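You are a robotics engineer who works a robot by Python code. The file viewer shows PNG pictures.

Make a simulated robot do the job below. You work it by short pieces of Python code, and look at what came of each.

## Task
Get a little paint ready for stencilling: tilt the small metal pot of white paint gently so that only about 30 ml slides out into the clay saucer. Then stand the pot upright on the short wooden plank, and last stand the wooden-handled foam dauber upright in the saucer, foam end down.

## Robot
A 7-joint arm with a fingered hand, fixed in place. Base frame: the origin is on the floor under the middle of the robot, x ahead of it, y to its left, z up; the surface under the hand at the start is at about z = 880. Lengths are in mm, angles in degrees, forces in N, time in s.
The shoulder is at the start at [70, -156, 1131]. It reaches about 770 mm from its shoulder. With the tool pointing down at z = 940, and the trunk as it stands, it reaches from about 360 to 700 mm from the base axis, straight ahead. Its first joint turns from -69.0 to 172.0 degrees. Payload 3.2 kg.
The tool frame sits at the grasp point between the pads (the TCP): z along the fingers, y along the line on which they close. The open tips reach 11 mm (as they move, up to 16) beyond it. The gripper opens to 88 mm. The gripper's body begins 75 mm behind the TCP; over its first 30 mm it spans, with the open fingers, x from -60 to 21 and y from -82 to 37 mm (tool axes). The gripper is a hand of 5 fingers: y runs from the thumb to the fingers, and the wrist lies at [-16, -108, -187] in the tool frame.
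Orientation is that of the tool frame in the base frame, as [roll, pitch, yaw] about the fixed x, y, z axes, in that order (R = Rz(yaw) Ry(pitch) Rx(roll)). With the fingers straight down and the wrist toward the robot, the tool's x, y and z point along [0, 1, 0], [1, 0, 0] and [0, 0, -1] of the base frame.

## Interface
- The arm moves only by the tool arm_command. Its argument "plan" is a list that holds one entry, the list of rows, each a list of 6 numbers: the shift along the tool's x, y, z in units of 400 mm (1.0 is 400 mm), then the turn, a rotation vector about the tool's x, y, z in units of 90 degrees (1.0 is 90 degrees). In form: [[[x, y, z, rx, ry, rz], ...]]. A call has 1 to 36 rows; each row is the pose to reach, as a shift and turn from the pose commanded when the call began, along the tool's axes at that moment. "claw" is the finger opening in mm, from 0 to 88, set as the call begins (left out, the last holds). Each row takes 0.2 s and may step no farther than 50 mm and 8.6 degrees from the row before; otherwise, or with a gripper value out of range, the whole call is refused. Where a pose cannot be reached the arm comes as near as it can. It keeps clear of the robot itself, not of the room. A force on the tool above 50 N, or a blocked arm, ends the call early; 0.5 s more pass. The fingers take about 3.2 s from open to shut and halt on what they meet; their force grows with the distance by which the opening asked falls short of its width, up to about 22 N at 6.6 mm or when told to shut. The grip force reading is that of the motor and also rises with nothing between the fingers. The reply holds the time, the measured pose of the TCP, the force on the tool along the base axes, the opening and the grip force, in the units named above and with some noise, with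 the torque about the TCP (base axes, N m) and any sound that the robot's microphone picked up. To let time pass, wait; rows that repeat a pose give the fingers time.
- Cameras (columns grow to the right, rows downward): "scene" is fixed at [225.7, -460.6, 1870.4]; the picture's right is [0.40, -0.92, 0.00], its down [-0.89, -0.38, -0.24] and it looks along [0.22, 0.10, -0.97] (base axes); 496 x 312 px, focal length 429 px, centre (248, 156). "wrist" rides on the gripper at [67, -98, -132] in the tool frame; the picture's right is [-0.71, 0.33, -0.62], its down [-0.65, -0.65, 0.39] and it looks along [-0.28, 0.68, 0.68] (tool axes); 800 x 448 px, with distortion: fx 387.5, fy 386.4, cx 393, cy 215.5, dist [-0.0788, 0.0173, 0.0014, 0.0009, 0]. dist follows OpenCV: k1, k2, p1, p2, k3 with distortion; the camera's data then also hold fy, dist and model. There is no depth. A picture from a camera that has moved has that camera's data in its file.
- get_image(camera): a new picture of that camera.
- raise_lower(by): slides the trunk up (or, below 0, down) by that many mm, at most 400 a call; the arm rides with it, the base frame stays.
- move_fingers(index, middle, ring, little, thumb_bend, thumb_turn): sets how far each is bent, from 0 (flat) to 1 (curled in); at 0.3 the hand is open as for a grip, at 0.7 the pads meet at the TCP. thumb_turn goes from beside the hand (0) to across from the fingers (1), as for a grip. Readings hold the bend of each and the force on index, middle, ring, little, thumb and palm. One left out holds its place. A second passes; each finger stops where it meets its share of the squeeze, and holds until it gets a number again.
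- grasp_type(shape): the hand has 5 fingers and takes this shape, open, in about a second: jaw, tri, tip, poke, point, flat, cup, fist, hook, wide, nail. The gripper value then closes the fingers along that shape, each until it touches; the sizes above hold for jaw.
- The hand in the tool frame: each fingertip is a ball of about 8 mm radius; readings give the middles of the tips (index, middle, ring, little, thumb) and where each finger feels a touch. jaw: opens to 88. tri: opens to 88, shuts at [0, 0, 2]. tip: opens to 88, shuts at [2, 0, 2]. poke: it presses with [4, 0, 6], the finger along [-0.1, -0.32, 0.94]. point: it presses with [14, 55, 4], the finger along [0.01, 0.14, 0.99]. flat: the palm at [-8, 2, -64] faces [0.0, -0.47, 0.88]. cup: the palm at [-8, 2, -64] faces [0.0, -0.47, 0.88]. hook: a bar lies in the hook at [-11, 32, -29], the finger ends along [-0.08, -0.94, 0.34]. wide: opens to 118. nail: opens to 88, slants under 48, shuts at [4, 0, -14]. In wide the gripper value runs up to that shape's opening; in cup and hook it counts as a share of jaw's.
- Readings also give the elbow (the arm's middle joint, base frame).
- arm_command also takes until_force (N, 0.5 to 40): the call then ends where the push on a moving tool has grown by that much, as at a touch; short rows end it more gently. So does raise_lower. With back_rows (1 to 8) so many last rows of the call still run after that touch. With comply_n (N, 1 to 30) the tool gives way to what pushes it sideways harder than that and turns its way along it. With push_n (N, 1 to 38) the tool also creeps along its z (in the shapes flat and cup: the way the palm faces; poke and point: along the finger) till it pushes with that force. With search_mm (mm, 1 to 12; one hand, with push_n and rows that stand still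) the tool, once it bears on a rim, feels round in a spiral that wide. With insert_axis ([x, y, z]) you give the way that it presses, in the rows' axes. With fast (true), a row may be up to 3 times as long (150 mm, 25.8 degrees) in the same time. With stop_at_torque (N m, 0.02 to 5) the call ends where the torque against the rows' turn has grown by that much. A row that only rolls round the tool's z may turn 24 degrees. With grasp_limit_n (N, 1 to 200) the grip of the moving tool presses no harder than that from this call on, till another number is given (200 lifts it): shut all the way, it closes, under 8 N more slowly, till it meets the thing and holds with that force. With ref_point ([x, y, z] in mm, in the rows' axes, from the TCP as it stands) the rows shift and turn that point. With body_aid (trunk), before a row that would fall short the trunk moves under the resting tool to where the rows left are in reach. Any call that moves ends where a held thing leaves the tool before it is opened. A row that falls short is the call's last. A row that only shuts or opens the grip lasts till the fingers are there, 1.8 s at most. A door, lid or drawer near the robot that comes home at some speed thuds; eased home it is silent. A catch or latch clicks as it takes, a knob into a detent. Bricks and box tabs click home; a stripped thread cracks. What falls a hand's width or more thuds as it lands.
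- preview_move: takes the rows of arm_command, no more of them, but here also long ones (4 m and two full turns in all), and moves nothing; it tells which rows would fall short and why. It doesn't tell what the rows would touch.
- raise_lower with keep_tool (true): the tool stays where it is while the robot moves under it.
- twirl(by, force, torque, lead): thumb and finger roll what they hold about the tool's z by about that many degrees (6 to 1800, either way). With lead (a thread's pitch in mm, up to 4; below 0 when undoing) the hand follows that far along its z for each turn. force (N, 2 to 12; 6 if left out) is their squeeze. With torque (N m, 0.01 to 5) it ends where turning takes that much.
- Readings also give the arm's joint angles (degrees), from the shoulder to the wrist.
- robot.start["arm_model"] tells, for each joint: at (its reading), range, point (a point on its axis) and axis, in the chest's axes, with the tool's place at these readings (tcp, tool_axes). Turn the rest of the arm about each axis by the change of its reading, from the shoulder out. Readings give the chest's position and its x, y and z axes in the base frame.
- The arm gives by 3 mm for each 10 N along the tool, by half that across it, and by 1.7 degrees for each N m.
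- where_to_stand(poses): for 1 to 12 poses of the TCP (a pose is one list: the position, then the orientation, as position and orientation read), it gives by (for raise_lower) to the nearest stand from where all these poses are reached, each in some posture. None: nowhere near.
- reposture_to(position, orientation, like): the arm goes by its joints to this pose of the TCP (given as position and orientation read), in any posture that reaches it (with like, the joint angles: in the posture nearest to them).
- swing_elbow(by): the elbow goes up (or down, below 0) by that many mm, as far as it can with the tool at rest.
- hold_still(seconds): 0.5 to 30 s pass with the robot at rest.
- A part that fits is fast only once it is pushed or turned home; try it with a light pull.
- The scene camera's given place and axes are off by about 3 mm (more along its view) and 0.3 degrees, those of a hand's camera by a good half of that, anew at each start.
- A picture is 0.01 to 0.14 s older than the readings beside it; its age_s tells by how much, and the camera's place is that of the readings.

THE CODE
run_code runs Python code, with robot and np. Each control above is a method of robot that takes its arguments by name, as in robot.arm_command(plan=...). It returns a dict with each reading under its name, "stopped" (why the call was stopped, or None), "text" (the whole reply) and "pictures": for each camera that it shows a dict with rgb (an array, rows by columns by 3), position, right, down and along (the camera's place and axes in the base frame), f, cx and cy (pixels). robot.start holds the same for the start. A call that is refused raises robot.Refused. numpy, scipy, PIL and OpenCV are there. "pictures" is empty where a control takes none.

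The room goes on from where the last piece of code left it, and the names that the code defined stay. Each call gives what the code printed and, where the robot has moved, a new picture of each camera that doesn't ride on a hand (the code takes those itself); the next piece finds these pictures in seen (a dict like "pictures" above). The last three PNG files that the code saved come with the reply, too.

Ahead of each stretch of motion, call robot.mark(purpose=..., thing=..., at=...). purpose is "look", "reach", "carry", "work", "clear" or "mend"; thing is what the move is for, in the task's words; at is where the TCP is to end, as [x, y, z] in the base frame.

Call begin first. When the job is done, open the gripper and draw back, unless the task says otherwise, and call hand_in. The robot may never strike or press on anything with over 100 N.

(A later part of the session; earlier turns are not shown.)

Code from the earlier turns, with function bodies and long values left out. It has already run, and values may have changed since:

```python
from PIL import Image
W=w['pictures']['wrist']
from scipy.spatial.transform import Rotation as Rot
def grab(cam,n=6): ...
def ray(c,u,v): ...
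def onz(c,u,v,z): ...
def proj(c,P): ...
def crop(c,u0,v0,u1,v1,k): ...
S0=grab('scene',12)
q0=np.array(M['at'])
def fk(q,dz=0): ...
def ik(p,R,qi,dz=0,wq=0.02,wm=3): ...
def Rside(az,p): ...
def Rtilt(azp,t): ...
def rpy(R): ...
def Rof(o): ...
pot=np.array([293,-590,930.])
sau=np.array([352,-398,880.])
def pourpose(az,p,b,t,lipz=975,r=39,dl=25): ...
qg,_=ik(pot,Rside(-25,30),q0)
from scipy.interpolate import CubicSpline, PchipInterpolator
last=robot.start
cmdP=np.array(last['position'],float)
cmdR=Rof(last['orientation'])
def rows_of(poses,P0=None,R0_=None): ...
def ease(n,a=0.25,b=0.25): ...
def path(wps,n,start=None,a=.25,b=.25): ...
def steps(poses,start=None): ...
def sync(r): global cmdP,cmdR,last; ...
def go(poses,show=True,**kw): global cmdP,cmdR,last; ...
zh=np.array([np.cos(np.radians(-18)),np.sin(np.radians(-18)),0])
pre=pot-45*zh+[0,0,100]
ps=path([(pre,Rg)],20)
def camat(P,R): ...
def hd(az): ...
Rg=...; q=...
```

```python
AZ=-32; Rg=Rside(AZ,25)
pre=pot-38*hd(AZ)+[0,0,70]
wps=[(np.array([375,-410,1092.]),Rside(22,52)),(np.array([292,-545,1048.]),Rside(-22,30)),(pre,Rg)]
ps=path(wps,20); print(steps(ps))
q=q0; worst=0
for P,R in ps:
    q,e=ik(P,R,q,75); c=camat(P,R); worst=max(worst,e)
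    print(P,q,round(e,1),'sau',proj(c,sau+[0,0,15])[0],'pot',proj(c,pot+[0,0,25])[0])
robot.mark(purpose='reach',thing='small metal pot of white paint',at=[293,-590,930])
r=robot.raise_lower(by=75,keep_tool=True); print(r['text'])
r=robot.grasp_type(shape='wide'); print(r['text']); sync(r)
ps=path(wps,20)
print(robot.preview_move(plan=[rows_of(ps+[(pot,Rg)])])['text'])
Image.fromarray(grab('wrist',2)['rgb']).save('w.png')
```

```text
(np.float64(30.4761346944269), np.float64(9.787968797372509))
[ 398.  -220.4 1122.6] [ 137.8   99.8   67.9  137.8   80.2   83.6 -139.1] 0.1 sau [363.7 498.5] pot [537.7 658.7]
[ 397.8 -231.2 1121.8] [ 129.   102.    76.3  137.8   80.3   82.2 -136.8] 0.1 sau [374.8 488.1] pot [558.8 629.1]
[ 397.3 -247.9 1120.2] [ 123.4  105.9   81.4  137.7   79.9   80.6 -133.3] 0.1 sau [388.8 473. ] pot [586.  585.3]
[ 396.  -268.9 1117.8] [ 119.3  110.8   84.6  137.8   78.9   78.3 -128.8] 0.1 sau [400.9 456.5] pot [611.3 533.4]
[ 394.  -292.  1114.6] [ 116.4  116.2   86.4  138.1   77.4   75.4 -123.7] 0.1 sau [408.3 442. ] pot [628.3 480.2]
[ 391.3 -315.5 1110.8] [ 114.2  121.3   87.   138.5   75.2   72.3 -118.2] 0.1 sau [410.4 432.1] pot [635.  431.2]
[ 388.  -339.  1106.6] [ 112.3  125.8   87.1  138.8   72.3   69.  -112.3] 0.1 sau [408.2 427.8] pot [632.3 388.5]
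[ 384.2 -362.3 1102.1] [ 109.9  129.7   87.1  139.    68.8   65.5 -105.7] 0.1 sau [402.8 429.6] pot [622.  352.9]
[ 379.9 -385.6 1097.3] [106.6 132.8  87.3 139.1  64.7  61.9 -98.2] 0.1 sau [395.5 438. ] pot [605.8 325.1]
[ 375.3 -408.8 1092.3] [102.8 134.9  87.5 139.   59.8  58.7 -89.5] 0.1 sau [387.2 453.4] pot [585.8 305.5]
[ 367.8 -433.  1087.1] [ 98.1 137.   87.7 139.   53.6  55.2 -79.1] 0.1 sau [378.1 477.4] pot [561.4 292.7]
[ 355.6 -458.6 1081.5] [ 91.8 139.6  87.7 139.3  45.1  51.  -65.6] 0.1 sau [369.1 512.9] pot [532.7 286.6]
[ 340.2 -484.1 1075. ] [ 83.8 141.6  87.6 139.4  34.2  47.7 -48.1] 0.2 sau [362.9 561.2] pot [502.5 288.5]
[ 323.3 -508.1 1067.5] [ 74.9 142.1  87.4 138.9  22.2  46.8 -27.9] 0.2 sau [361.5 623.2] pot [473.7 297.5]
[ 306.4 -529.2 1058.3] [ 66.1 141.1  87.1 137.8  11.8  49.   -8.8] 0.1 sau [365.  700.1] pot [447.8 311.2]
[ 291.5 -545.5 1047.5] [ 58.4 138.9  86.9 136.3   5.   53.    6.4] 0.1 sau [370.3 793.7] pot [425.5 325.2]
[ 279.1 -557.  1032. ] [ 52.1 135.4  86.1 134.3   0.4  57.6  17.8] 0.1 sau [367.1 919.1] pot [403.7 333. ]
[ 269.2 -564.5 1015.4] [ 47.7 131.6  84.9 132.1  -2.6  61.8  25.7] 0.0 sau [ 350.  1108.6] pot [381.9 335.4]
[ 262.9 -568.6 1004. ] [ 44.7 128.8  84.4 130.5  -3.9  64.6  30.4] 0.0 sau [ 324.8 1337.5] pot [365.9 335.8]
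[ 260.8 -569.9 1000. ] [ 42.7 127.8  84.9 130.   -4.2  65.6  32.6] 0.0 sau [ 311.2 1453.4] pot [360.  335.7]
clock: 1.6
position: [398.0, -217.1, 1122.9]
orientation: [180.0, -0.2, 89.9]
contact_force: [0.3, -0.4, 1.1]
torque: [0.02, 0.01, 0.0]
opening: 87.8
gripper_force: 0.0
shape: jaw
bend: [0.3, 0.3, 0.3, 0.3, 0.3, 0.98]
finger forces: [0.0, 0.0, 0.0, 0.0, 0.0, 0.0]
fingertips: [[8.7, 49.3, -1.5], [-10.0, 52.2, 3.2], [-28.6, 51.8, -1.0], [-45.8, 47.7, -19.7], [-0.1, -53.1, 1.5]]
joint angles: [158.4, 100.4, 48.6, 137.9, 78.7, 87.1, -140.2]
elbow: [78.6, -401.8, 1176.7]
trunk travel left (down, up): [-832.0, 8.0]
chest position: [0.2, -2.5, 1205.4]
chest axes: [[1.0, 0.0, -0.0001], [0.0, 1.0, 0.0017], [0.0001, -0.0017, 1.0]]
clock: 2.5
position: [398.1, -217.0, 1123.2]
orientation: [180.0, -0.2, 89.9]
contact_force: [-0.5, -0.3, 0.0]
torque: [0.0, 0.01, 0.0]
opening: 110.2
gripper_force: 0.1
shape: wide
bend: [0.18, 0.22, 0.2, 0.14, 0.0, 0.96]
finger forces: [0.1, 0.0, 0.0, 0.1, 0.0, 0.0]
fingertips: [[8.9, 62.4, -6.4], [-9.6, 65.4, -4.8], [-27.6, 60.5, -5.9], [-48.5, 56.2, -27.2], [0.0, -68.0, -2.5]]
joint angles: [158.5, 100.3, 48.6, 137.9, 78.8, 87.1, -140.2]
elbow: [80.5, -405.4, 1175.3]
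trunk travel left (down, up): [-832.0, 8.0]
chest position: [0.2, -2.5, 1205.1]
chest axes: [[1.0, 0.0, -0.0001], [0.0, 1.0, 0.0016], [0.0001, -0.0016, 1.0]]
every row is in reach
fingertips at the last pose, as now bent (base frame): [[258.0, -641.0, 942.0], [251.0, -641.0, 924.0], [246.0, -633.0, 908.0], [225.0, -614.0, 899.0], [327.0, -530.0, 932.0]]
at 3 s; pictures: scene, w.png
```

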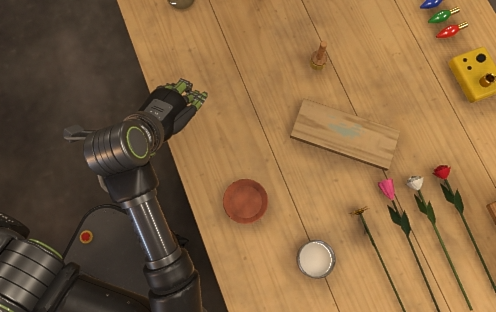

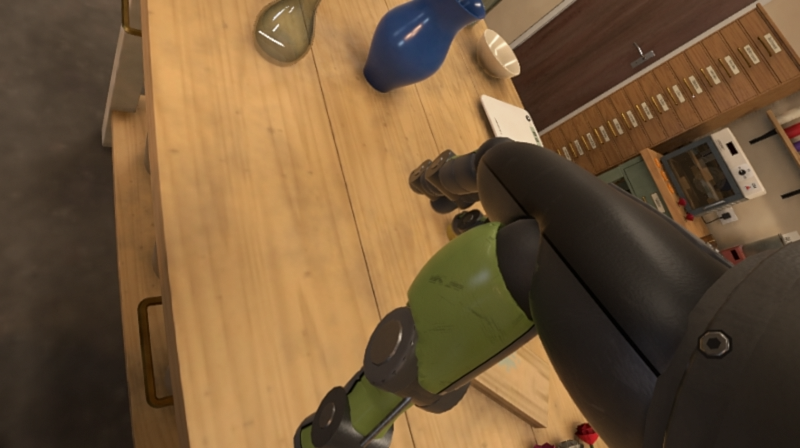

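```python
W0=grab('wrist',4); W0_pose=(np.array(last['position']),Rof(last['orientation']))
ps=path(wps,25); print(steps(ps))
r=go(ps,claw=118)
W1=grab('wrist',6); W1_pose=(np.array(r['position']),Rof(r['orientation']))
Image.fromarray(W1['rgb']).resize((1600,896),Image.LANCZOS).save('w.png')
S1=grab('scene',6)
Image.fromarray(S1['rgb']).resize((496*3,312*3),Image.LANCZOS).save('s.png')
```

```text
(np.float64(24.470661998746753), np.float64(7.826492205175791))
clock: 9.1
position: [261.2, -568.9, 1001.4]
orientation: [179.4, -65.1, -31.3]
contact_force: [0.7, -0.3, 0.6]
torque: [-0.02, -0.01, -0.02]
opening: 117.0
gripper_force: 0.0
shape: wide
bend: [0.19, 0.2, 0.19, 0.07, 0.0, 0.96]
finger forces: [0.0, 0.1, 0.0, 0.0, 0.0, 0.0]
fingertips: [[8.8, 65.4, -11.1], [-9.9, 67.7, -6.3], [-28.7, 66.4, -10.2], [-48.3, 58.9, -30.6], [-0.3, -67.7, -3.7]]
joint angles: [89.8, 139.0, 59.1, 130.6, -10.7, 62.6, 1.0]
elbow: [-100.6, -337.1, 1196.4]
joints allow a turn about the tool's z of: [200.0, -260.0]
trunk travel left (down, up): [-832.0, 8.0]
chest position: [-1.5, -2.4, 1207.3]
chest axes: [[1.0, 0.0, 0.0007], [0.0, 1.0, 0.002], [-0.0007, -0.002, 1.0]]
err [0.4 1.  1.4] [-0.3  0.   0.2]
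at 9 s; pictures: scene, w.png, s.png
```

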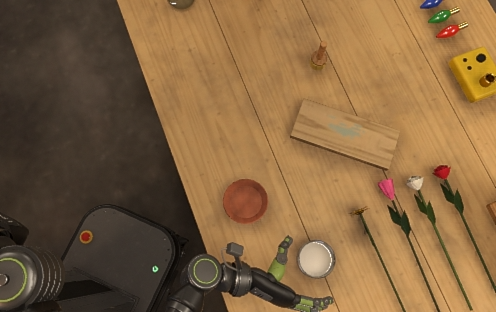

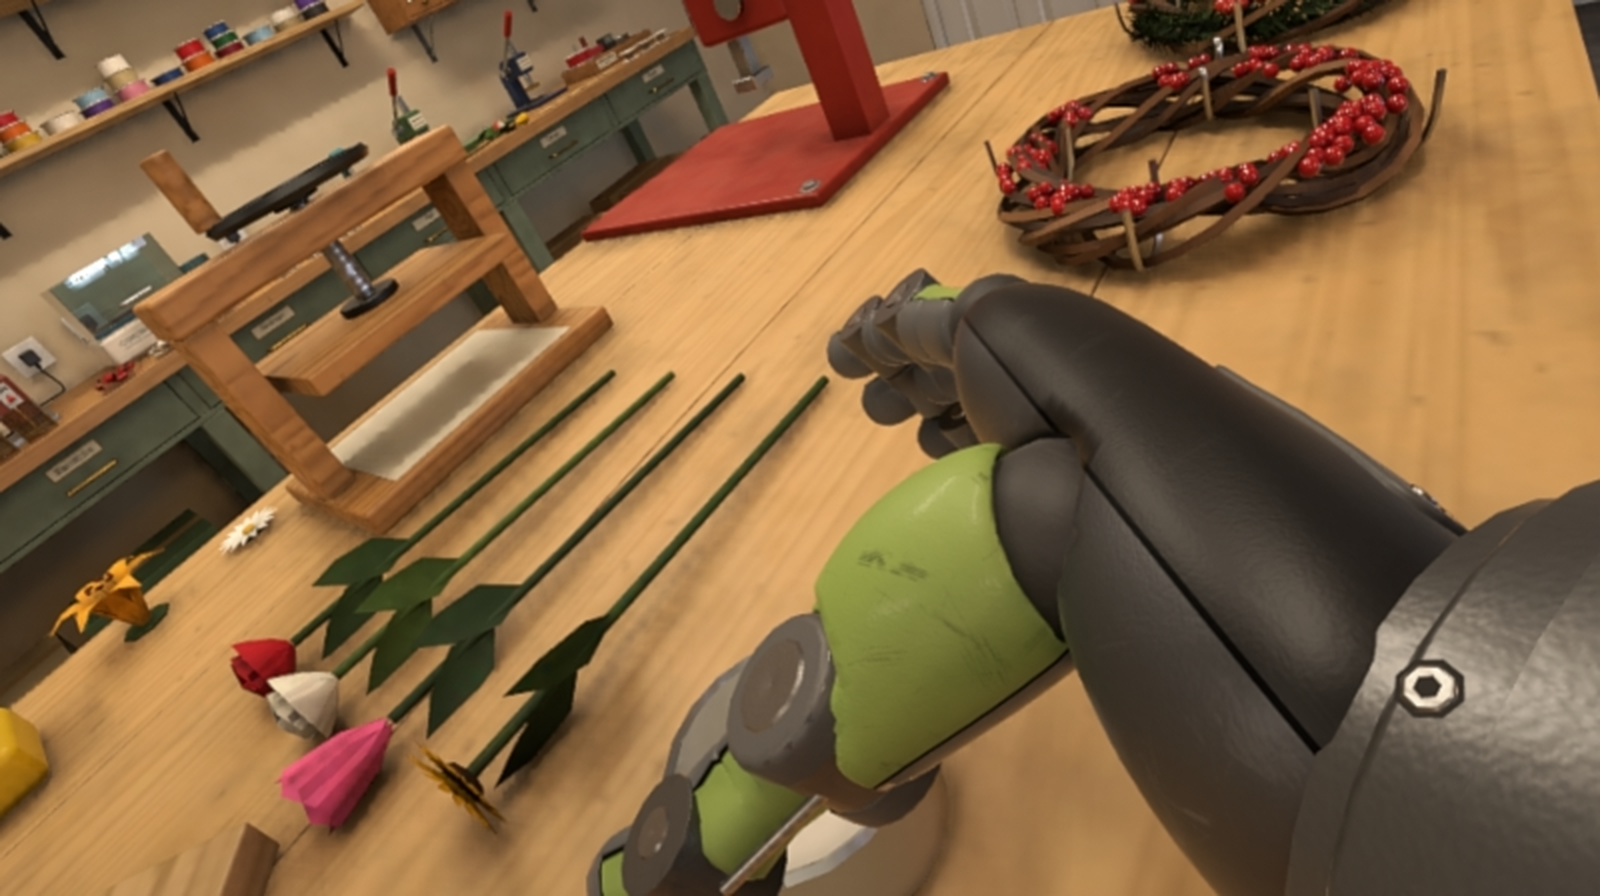

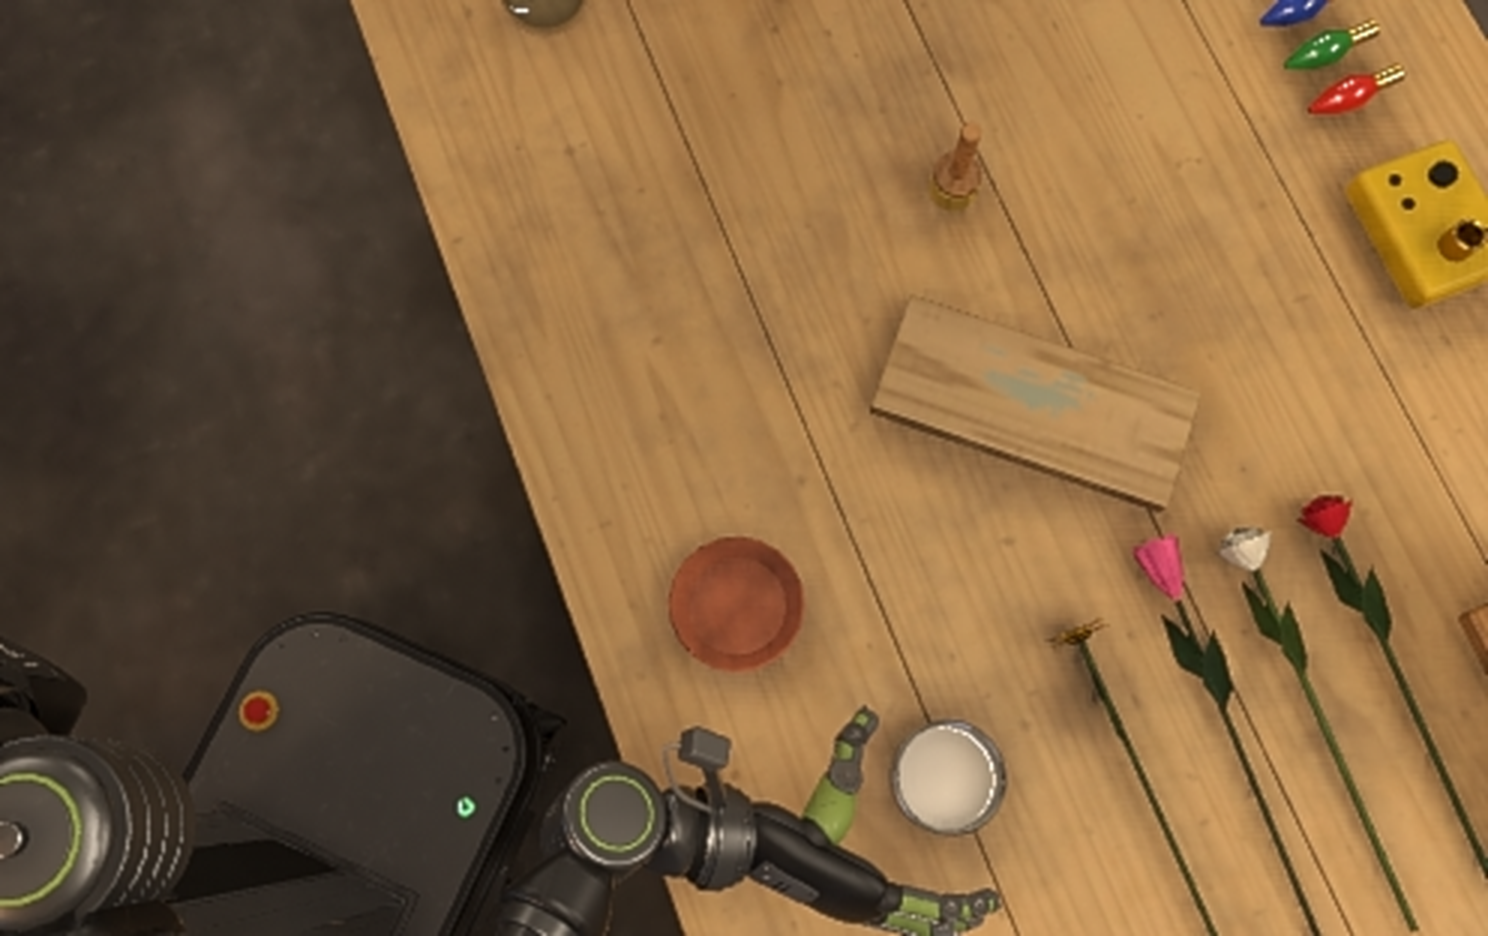

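```python
crop(W1,300,298,500,448,6).save('a.png')
crop(W1,40,388,160,448,8).save('b.png')
crop(S0,280,88,410,178,9).save('c.png')
print({k:v for k,v in W1.items() if k!='rgb'})
```

```text
{'position': array([ 236.3, -437.7, 1116.6]), 'right': array([-0.9,  0.2, -0.4]), 'down': array([ 0.4,  0.5, -0.8]), 'along': array([ 0.1, -0.8, -0.5]), 'f': 387.5, 'cx': 393.0, 'cy': 215.5, 'fy': 386.4, 'dist': array([-0.1,  0. ,  0. ,  0. ,  0. ]), 'model': 'radial', 'age_s': 0.048}
at 9 s; pictures: a.png, b.png, c.png
```

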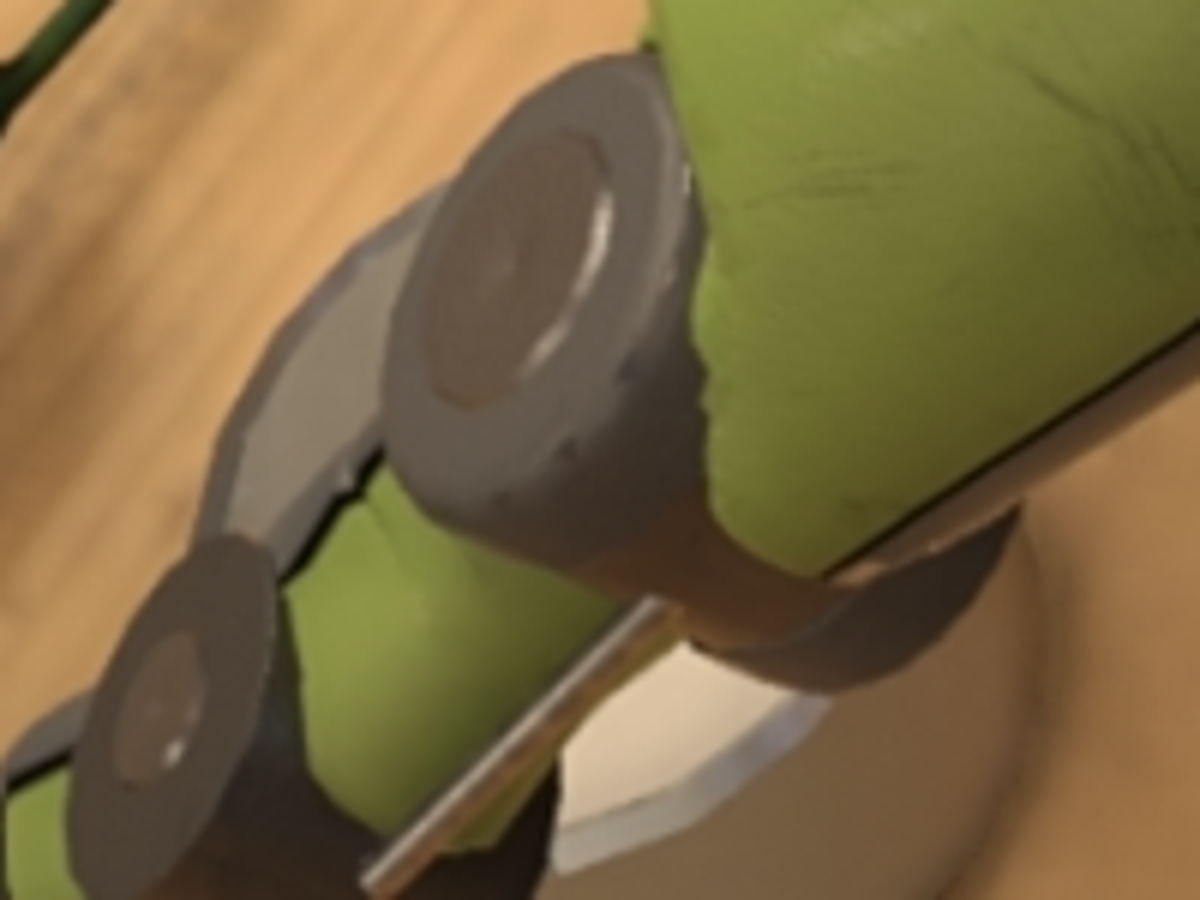

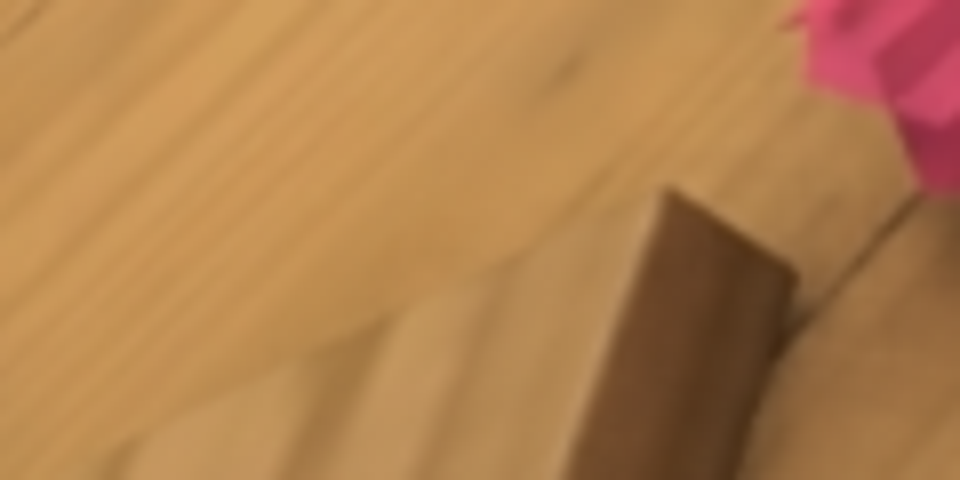

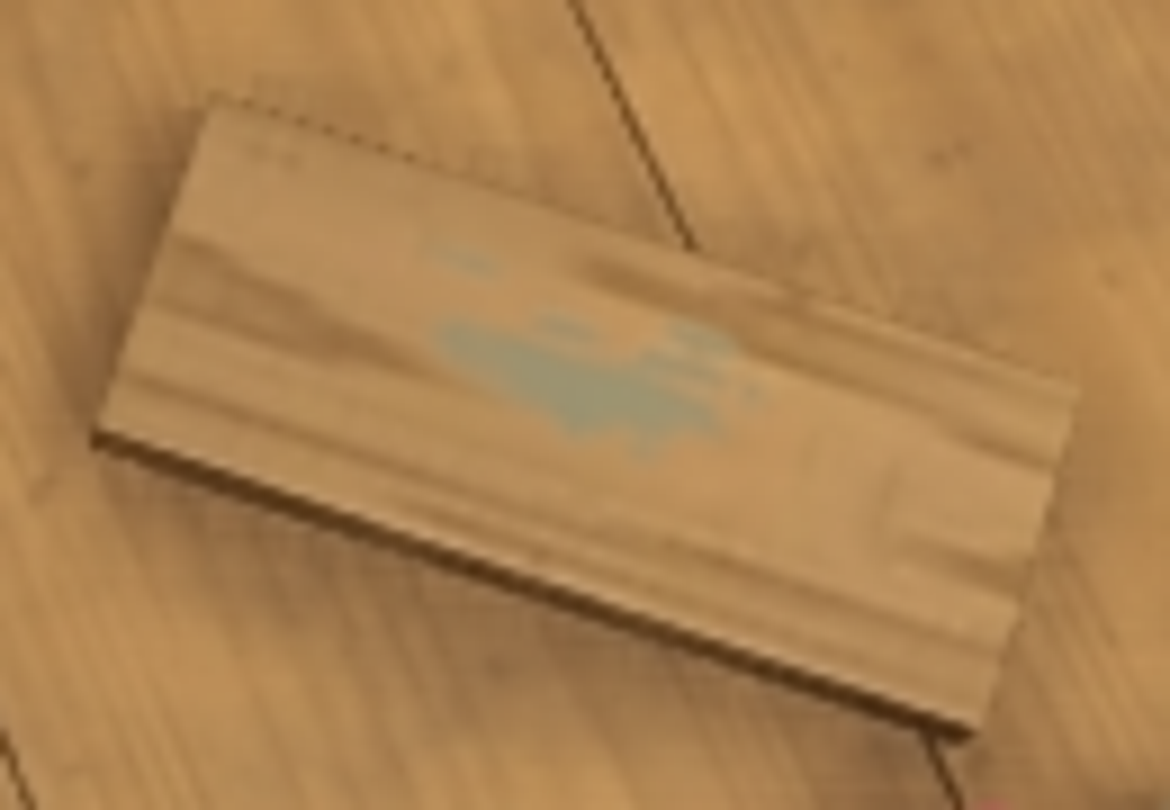

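```python
def tri(obs):
    A=np.zeros((3,3)); b=np.zeros(3)
    for c,u,v in obs:
        d=ray(c,u,v); Mx=np.eye(3)-np.outer(d,d); A+=Mx; b+=Mx@c['position']
    P=np.linalg.solve(A,b)
    return P,[round(float(np.linalg.norm(np.cross(P-c['position'],ray(c,u,v)))),1) for c,u,v in obs]
print('plank top corner',tri([(W1,40+668/8,388+187/8),(S0,280+978/9,88+730/9)]))
print('plank bot corner',tri([(W1,40+798/8,388+275/8),(S0,280+958/9,88+745/9)]))
print('stem', tri([(W1,612/2,372/2),(S0,1488/3+6,872/3+12)]))
outer=np.array([(445,183),(355,245),(280,325),(220,432),(192,540),(560,875),(690,825),(790,750),(830,705)])/6+[300,298]
base=np.array([(1025,520),(1043,620),(1035,720),(1000,810),(945,890)])/6+[300,298]
def circ(P):
    A=np.c_[2*P[:,:2],np.ones(len(P))]; s=np.linalg.lstsq(A,(P[:,:2]**2).sum(1),rcond=None)[0]
    r=np.sqrt(s[2]+s[0]**2+s[1]**2); return s[:2],round(r,1),np.linalg.norm(P[:,:2]-s[:2],axis=1)-r
srim=np.array([(500,175),(797,480),(500,797),(715,275),(710,700),(285,705),(280,270),(190,490)])/16+[286,229]
for z in (920,930,940,950,960):
    print(z,circ(np.array([onz(W1,u,v,z) for u,v in outer])),circ(np.array([onz(S0,u,v,z) for u,v in srim]))[:2])
for z in (875,880,885): 
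    B=np.array([onz(W1,u,v,z) for u,v in base]); print(z,circ(B),B[:,:2].tolist())
P,R=W1_pose
tips=np.array(last['fingertips'])@R.T+P
print(tips,proj(S1,tips)*3,proj(W1,tips)*2)
```

```text
plank top corner (array([ 554.3, -674.2,  895.2]), [3.0, 3.0])
plank bot corner (array([ 555.9, -675.3,  873.2]), [3.2, 3.2])
stem (array([  376.9, -1005.6,   876. ]), [5.5, 5.5])
920 (array([ 291.7, -584. ]), np.float64(40.9), array([-0.1,  0.1,  0.2, -0. , -0.2,  0.1,  0.1,  0. , -0.1])) (array([ 294.3, -592.8]), np.float64(40.6))
930 (array([ 288.9, -576.5]), np.float64(38.8), array([-0.1,  0.1,  0.2, -0. , -0.2,  0.1,  0.1,  0. , -0.1])) (array([ 293.5, -591.4]), np.float64(40.2))
940 (array([ 286. , -569.1]), np.float64(36.8), array([-0.1,  0.1,  0.2, -0. , -0.2,  0.1,  0.1,  0. , -0.1])) (array([ 292.8, -590. ]), np.float64(39.8))
950 (array([ 283.2, -561.7]), np.float64(34.7), array([-0.1,  0.1,  0.1, -0. , -0.2,  0.1,  0.1,  0. , -0.1])) (array([ 292.1, -588.7]), np.float64(39.4))
960 (array([ 280.4, -554.2]), np.float64(32.6), array([-0.1,  0.1,  0.1, -0. , -0.2,  0.1,  0.1,  0. , -0.1])) (array([ 291.4, -587.3]), np.float64(38.9))
875 (array([ 291.1, -586.1]), np.float64(39.1), array([ 0.1, -0.1,  0.1,  0. , -0. ])) [[251.92834312036786, -585.7176707112003], [254.01954357401553, -574.0701529571238], [258.5196507198421, -564.2233502543389], [265.0425343262297, -556.880177003399], [272.91849701855267, -551.4626813668652]]
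880 (array([ 289.9, -583. ]), np.float64(38.3), array([ 0.1, -0.1,  0.1,  0. , -0. ])) [[251.60490886704898, -582.6543911021109], [253.6528311656129, -571.2479229704284], [258.0598069549447, -561.6049034361613], [264.4476971092133, -554.4136998303154], [272.1606638848906, -549.1083212392398]]
885 (array([ 288.8, -579.9]), np.float64(37.5), array([ 0.1, -0.1,  0.1,  0. , -0. ])) [[251.2814746137301, -579.5911114930216], [253.28611875721023, -568.4256929837329], [257.5999631900473, -558.9864566179838], [263.852859892197, -551.9472226572319], [271.40283075122846, -546.7539611116142]]
[[ 221.3 -621.1 1014.3]
 [ 217.1 -621.2  995.4]
 [ 208.  -614.1  980. ]
 [ 189.2 -593.7  970.7]
 [ 294.  -509.5 1002.4]] [[974.2 902.6]
 [967.  906.6]
 [948.  913.5]
 [906.8 926.8]
 [852.6 725.2]] [[ 863.4  347.7]
 [ 899.   395.7]
 [ 951.8  436.3]
 [1051.5  472.6]
 [ 657.   872.2]]
at 9 s; pictures: none, as the robot has not moved
```

```python
PP=62; AZ=-10; Rg=Rside(AZ,PP)
pot=np.array([292,-584,907.5]); sau=np.array([350,-391,878.])
q=np.array(last['joint angles'])
chain=[('pre',pot+[0,0,42],Rg),('grasp',pot,Rg),('lift',pot+[0,0,40],Rg)]
for az in (40,):
    for t in (0,20,45,60): chain.append((f'pour{az},{t}',)+pourpose(az,PP,0,t,lipz=957,r=40,dl=12.5))
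chain+=[('back',)+pourpose(40,PP,0,0,lipz=957,r=40,dl=12.5),('plank+',np.array([595,-545,950.]),Rside(10,PP)),('plank',np.array([595,-545,927.]),Rside(10,PP))]
for n,P,R in chain:
    q,e=ik(P,R,q,75); c=camat(P,R); print(n,P,q,round(e,1),'wr',fk(q,75)[2][5],'sau',proj(c,sau+[0,0,5])[0],'wr in scene',proj(S0,fk(q,75)[2][5])[0],proj(S0,c['position'])[0])
print(robot.preview_move(plan=[rows_of([(P,R) for n,P,R in chain])])['text'])
```

```text
pre [ 292.  -584.   949.5] [ 74.  125.9  79.3 114.   37.8  48.3 -53. ] 0.0 wr [ 210.2 -460.1 1106.8] sau [-162.6 1248.3] wr in scene [244.2 272.6] [279.4 227.5]
grasp [ 292.  -584.   907.5] [ 72.9 120.8  72.8 110.   30.2  44.7 -43.6] 0.0 wr [ 210.2 -460.2 1064.8] sau [-1111.6  2847.5] wr in scene [244.4 272.2] [277.8 229.3]
lift [ 292.  -584.   947.5] [ 69.2 125.2  81.6 113.8  37.7  46.6 -50. ] 0.0 wr [ 210.2 -460.2 1104.8] sau [-178.7 1275.5] wr in scene [244.2 272.6] [279.4 227.6]
pour40,0 [ 313.2 -421.9  944.5] [ 51.5 135.3  85.2 130.1  24.8   8.6 -64.4] 0.0 wr [ 165.8 -404.9 1101.8] sau [289.2 305.5] wr in scene [204.5 284. ] [195.7 227. ]
pour40,20 [ 311.8 -423.1  958.9] [ 52.  133.4  97.7 136.1  49.1  36.5 -92.2] 0.1 wr [ 210.4 -367.6 1141.6] sau [251.  281.6] wr in scene [192.9 250.1] [188.2 200.5]
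pour40,45 [ 315.4 -420.   976.4] [  57.7  116.6  105.7  135.9   48.6   76.8 -102.3] 0.1 wr [ 276.2 -312.4 1159.8] sau [208.9 243.2] wr in scene [178.3 199.3] [181.3 171.6]
pour40,60 [ 320.3 -416.   985.4] [  57.2  102.7  108.7  131.7   44.2   98.  -107.7] 0.0 wr [ 316.3 -278.7 1152.4] sau [188.1 216.1] wr in scene [171.4 170.8] [179.  159.2]
back [ 313.2 -421.9  944.5] [ 61.3 136.2  80.3 130.1  47.3  12.2 -91.4] 0.1 wr [ 165.9 -404.9 1101.8] sau [289.2 305.5] wr in scene [204.5 284. ] [195.7 227. ]
plank+ [ 595. -545.  950.] [ 77.7  66.   87.4  54.9  56.1  43.6 -81.5] 0.0 wr [ 475.8 -456.6 1107.3] sau [3049.6 6811.9] wr in scene [299.2 135.9] [314.   90.5]
plank [ 595. -545.  927.] [ 75.9  63.9  85.2  52.   56.6  40.3 -79.6] 0.0 wr [ 475.8 -456.6 1084.3] sau [ 8473.  18428.5] wr in scene [297.8 139.3] [312.2  95.1]
every row is in reach
fingertips at the last pose, as now bent (base frame): [[610.0, -607.0, 942.0], [597.0, -612.0, 929.0], [578.0, -614.0, 924.0], [550.0, -612.0, 931.0], [582.0, -477.0, 931.0]]
at 9 s; pictures: scene
```

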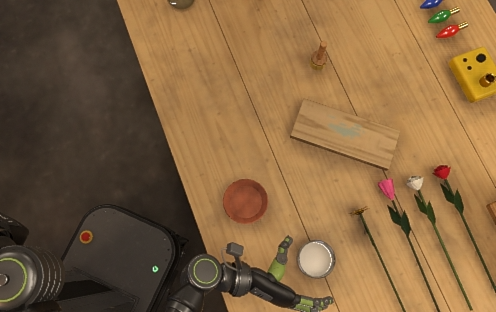

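```python
robot.mark(purpose='reach',thing='small metal pot of white paint',at=[292,-584,908])
ps=path([(np.array([287,-582,966.]),Rside(-14,55)),(np.array([292,-584,930.]),Rg)],11); print(steps(ps))
r=go(ps)
W2=grab('wrist',6); W2_pose=(np.array(r['position']),Rof(r['orientation']))
Image.fromarray(W2['rgb']).resize((1600,896),Image.LANCZOS).save('w.png')
S2=grab('scene',6)
crop(S2,200,170,380,312,6).save('s.png')
crop(W2,270,200,510,420,5).save('a.png')
```

```text
(np.float64(14.496663243200619), np.float64(5.799927524117459))
clock: 11.7
position: [292.7, -583.4, 930.0]
orientation: [179.8, -28.0, -9.6]
contact_force: [-0.2, 1.3, -0.6]
torque: [0.0, 0.01, 0.0]
opening: 117.0
gripper_force: 0.1
shape: wide
bend: [0.19, 0.2, 0.19, 0.07, 0.0, 0.96]
finger forces: [0.0, 0.0, 0.1, 0.0, 0.1, 0.0]
fingertips: [[8.8, 65.4, -11.1], [-9.9, 67.7, -6.3], [-28.7, 66.4, -10.2], [-48.3, 58.9, -30.6], [-0.3, -67.7, -3.7]]
joint angles: [65.9, 123.2, 80.6, 113.2, 33.8, 45.1, -44.3]
elbow: [-35.7, -379.3, 1250.3]
joints allow a turn about the tool's z of: [170.0, -190.0]
trunk travel left (down, up): [-832.0, 8.0]
chest position: [-1.2, -2.6, 1207.2]
chest axes: [[1.0, 0.0, 0.0005], [0.0, 1.0, 0.0022], [-0.0005, -0.0022, 1.0]]
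err [0.7 0.6 0. ] [-0.2  0.   0.3]
at 12 s; pictures: scene, w.png, s.png, a.png
```

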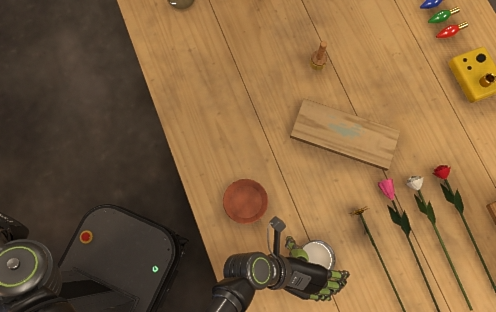

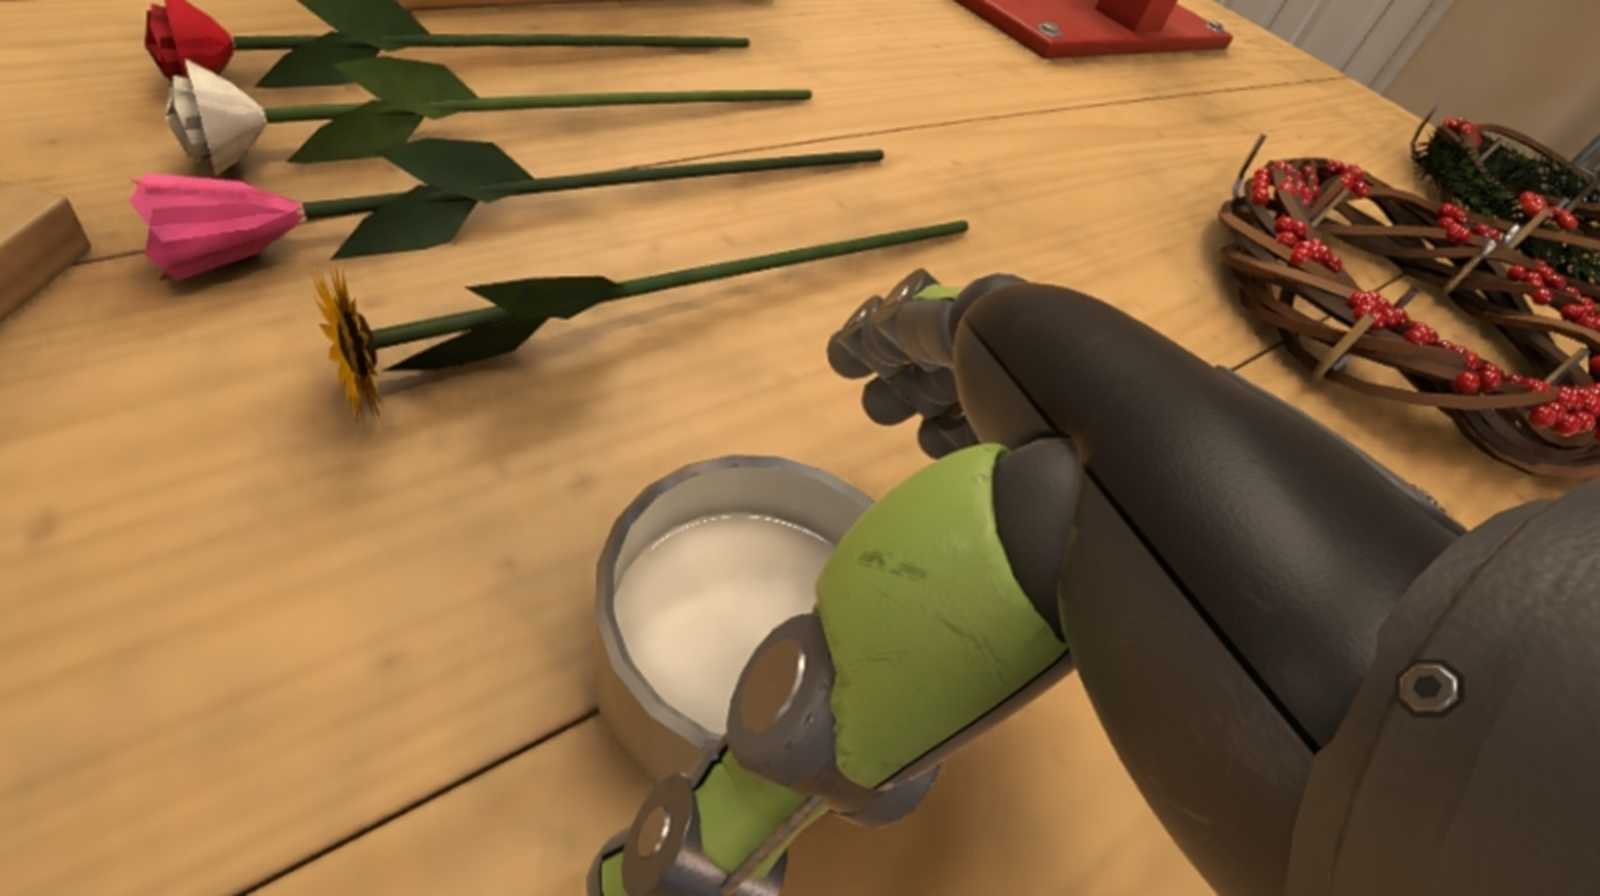

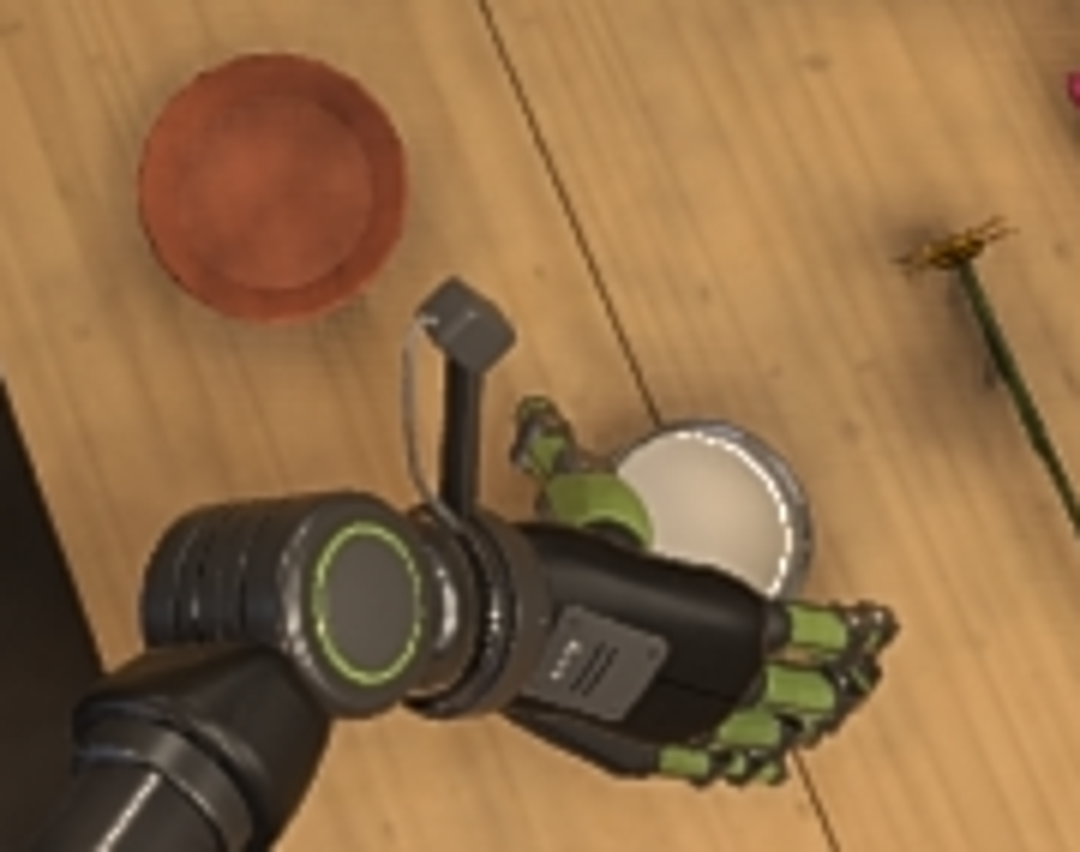

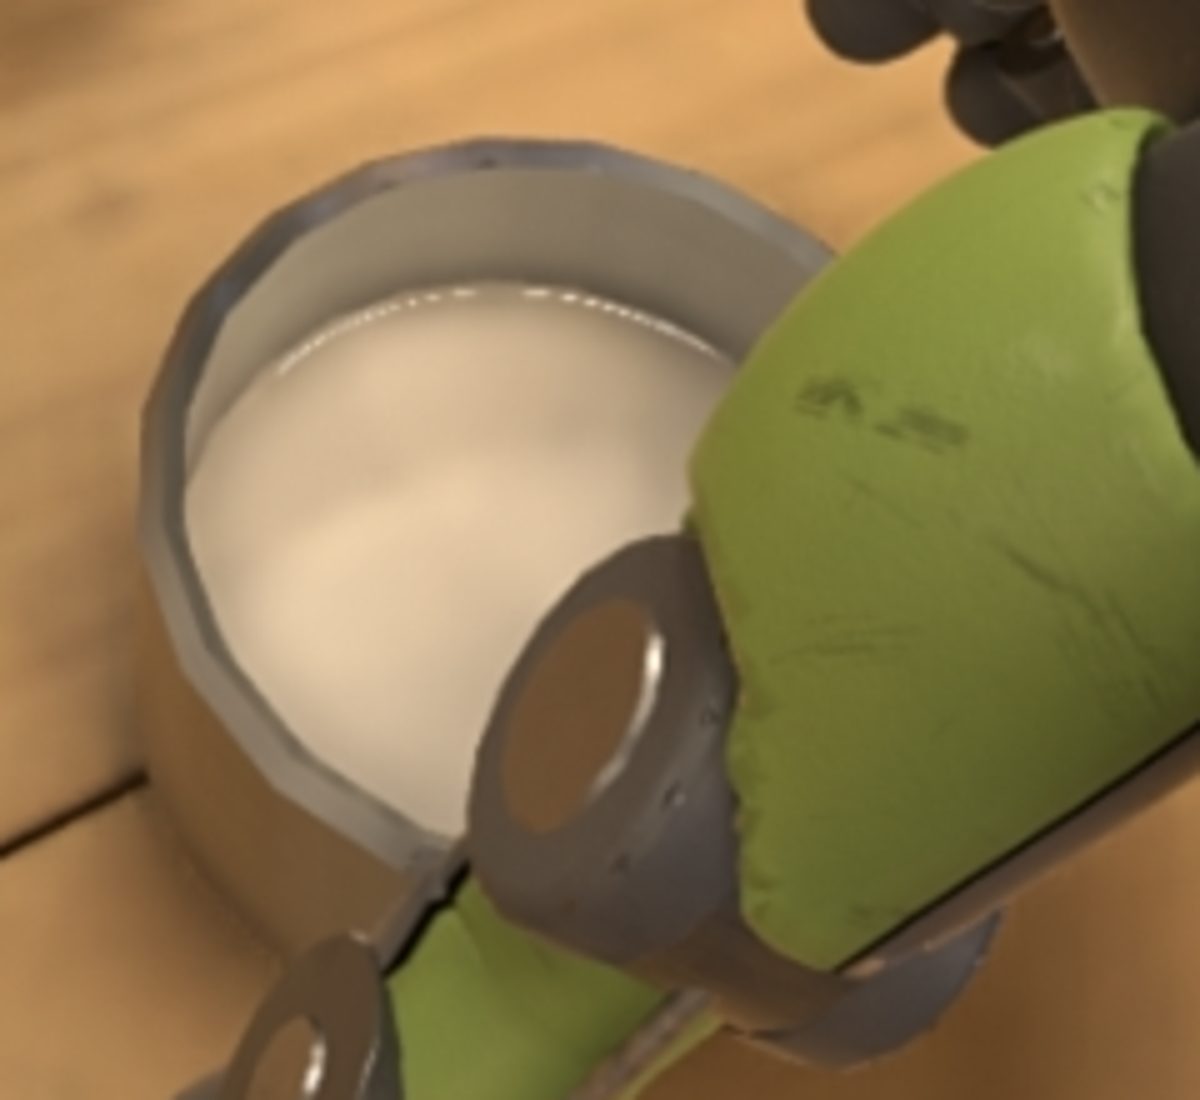

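```python
o2=np.array([(835,255),(715,180),(600,143),(480,137),(365,162),(268,215),(190,300),(143,412),(140,535),(182,665),(272,785),(400,872)])/5+[270,200]
i2=np.array([(812,275),(700,205),(600,173),(490,167),(385,188),(297,238),(225,315),(188,415),(185,520),(222,635),(305,745),(415,822)])/5+[270,200]
l2=np.array([(735,358),(660,315),(580,290),(500,282),(420,288),(340,315),(275,362),(225,415),(192,470)])/5+[270,200]
b2=np.array([(148,780),(175,850),(225,915),(280,962)])/5+[270,200]
for z in (914,917,920,923,926):
    print(z,circ(np.array([onz(W1,u,v,z) for u,v in outer]))[:2],circ(np.array([onz(W2,u,v,z) for u,v in o2]))[:2],circ(np.array([onz(W2,u,v,z) for u,v in i2]))[:2])
for z in (895,898,901,904,907): print('liq',z,circ(np.array([onz(W2,u,v,z) for u,v in l2])))
for z in (872,875,878,881): print('base',z,circ(np.array([onz(W2,u,v,z) for u,v in b2]+[onz(W1,u,v,z) for u,v in base])))
print('plank top',tri([(W1,40+668/8,388+187/8),(W2,66/2,197/2)]),'bot',tri([(W1,40+798/8,388+275/8),(W2,91/2,247/2)]))
for a,b in (((826,380),(967,226)),((742,376),(883,155)),((672,375),(811,94)),((613,373),(748,42))): print(tri([(W1,a[0]/2,a[1]/2),(W2,b[0]/2,b[1]/2)]))
print('leaf',tri([(W1,508/2,694/2),(W2,467/2,287/2)]),tri([(W1,497/2,786/2),(W2,386/2,369/2)]))
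print('W0 plank corner',tri([(W0,547,427),(W2,91/2,247/2),(W1,40+798/8,388+275/8)]))
```

```text
914 (array([ 293.4, -588.5]), np.float64(42.2)) (array([ 289.1, -586.7]), np.float64(42.3)) (array([ 289.4, -586.9]), np.float64(37.9))
917 (array([ 292.5, -586.2]), np.float64(41.6)) (array([ 289.4, -584.8]), np.float64(41.5)) (array([ 289.7, -585. ]), np.float64(37.2))
920 (array([ 291.7, -584. ]), np.float64(40.9)) (array([ 289.7, -583. ]), np.float64(40.7)) (array([ 290. , -583.1]), np.float64(36.5))
923 (array([ 290.8, -581.8]), np.float64(40.3)) (array([ 290. , -581.1]), np.float64(39.9)) (array([ 290.3, -581.3]), np.float64(35.8))
926 (array([ 290. , -579.5]), np.float64(39.7)) (array([ 290.3, -579.3]), np.float64(39.1)) (array([ 290.6, -579.4]), np.float64(35.1))
liq 895 (array([ 288.8, -584.8]), np.float64(38.0), array([ 0. ,  0. , -0.1, -0.2,  0.2,  0.2, -0.2, -0.1,  0.1]))
liq 898 (array([ 289.1, -583.1]), np.float64(37.4), array([ 0. ,  0. , -0.1, -0.2,  0.2,  0.2, -0.2, -0.1,  0.1]))
liq 901 (array([ 289.4, -581.5]), np.float64(36.7), array([ 0. ,  0. , -0.1, -0.2,  0.1,  0.2, -0.2, -0.1,  0.1]))
liq 904 (array([ 289.6, -579.9]), np.float64(36.1), array([ 0. ,  0. , -0.1, -0.2,  0.1,  0.2, -0.2, -0.1,  0.1]))
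liq 907 (array([ 289.9, -578.2]), np.float64(35.5), array([ 0. ,  0. , -0.1, -0.2,  0.1,  0.2, -0.2, -0.1,  0.1]))
base 872 (array([ 292.4, -587.2]), np.float64(39.8), array([-0.8,  0.1,  0.5,  0.8,  0.4, -0. , -0. , -0.3, -0.6]))
base 875 (array([ 291.9, -585.7]), np.float64(39.6), array([-0.7,  0.1,  0.4,  0.6,  0.3, -0. ,  0. , -0.3, -0.5]))
base 878 (array([ 291.4, -584.2]), np.float64(39.4), array([-0.5,  0.1,  0.3,  0.4,  0.2, -0. ,  0.1, -0.2, -0.4]))
base 881 (array([ 290.9, -582.7]), np.float64(39.3), array([-0.4,  0.2,  0.2,  0.2,  0.1, -0. ,  0.1, -0.1, -0.3]))
plank top (array([ 489.5, -623.2,  941.4]), [0.1, 0.1]) bot (array([ 504.4, -634.1,  913.6]), [0.3, 0.3])
(array([ 231.5, -825.7,  890.7]), [0.2, 0.2])
(array([ 278.1, -871.9,  891.3]), [0.8, 0.8])
(array([ 324.3, -913.4,  893.4]), [0.5, 0.5])
(array([ 371.3, -963.5,  891.8]), [0.4, 0.4])
leaf (array([ 396.9, -654.7,  920.3]), [0.5, 0.5]) (array([ 415.4, -635.2,  896.4]), [0.1, 0.1])
W0 plank corner (array([ 546.9, -666.1,  886.5]), [11.0, 6.3, 4.8])
at 12 s; pictures: none, as the robot has not moved
```

```python
robot.mark(purpose='reach',thing='small metal pot of white paint',at=[290.5,-583.5,906.5])
G=np.array([290.0,-584.0,906.5])
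r=go(path([(G,Rg)],5),claw=96,show=False); print(r['position'],r['contact_force'],r['opening'],r['finger forces'],r['fingertips'])
r=go([(G,Rg)],claw=69,grasp_limit_n=15)
W3=grab('wrist',6); W3_pose=(np.array(r['position']),Rof(r['orientation']))
Image.fromarray(W3['rgb']).resize((1600,896),Image.LANCZOS).save('w.png')
crop(W3,260,170,500,410,5).save('a.png')
S3=grab('scene',4); crop(S3,200,170,380,312,6).save('s.png')
```

```text
[290.9, -584.5, 907.4] [0.8, -0.7, -0.4] 94.8 [0.1, 0.1, 0.0, 0.0, 0.0, 0.0] [[7.8, 54.5, -3.0], [-9.1, 55.1, 0.7], [-27.0, 55.5, -2.7], [-46.5, 50.1, -21.8], [0.8, -54.6, 0.3]]
clock: 14.6
position: [290.9, -584.2, 907.5]
orientation: [179.9, -28.1, -9.7]
contact_force: [1.4, 0.2, 1.8]
mean force: [0.02, 0.11, 0.44]
torque: [0.09, -0.05, 0.0]
opening: 79.4
gripper_force: 15.3
shape: wide
bend: [0.35, 0.39, 0.42, 0.44, 0.32, 0.98]
finger forces: [8.5, 4.6, 0.1, 0.1, 13.3, 0.0]
fingertips: [[9.2, 46.0, 0.0], [-10.0, 42.7, 3.4], [-27.2, 38.9, 0.4], [-44.7, 36.5, -16.3], [-0.6, -46.8, 3.7]]
touch: [[7.6, 37.4, -9.7], [-7.9, 37.5, 3.2], -, -, [-1.3, -40.7, 0.0]]
joint angles: [66.8, 120.7, 76.4, 111.0, 29.6, 43.5, -40.1]
elbow: [-27.4, -381.9, 1241.7]
joints allow a turn about the tool's z of: [170.0, -170.0]
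trunk travel left (down, up): [-832.0, 8.0]
chest position: [-1.5, -2.3, 1207.2]
chest axes: [[1.0, 0.0, 0.0006], [0.0, 1.0, 0.0019], [-0.0006, -0.0019, 1.0]]
err [ 0.9 -0.2  1. ] [-0.1 -0.1  0.3]
at 15 s; pictures: scene, w.png, a.png, s.png
```

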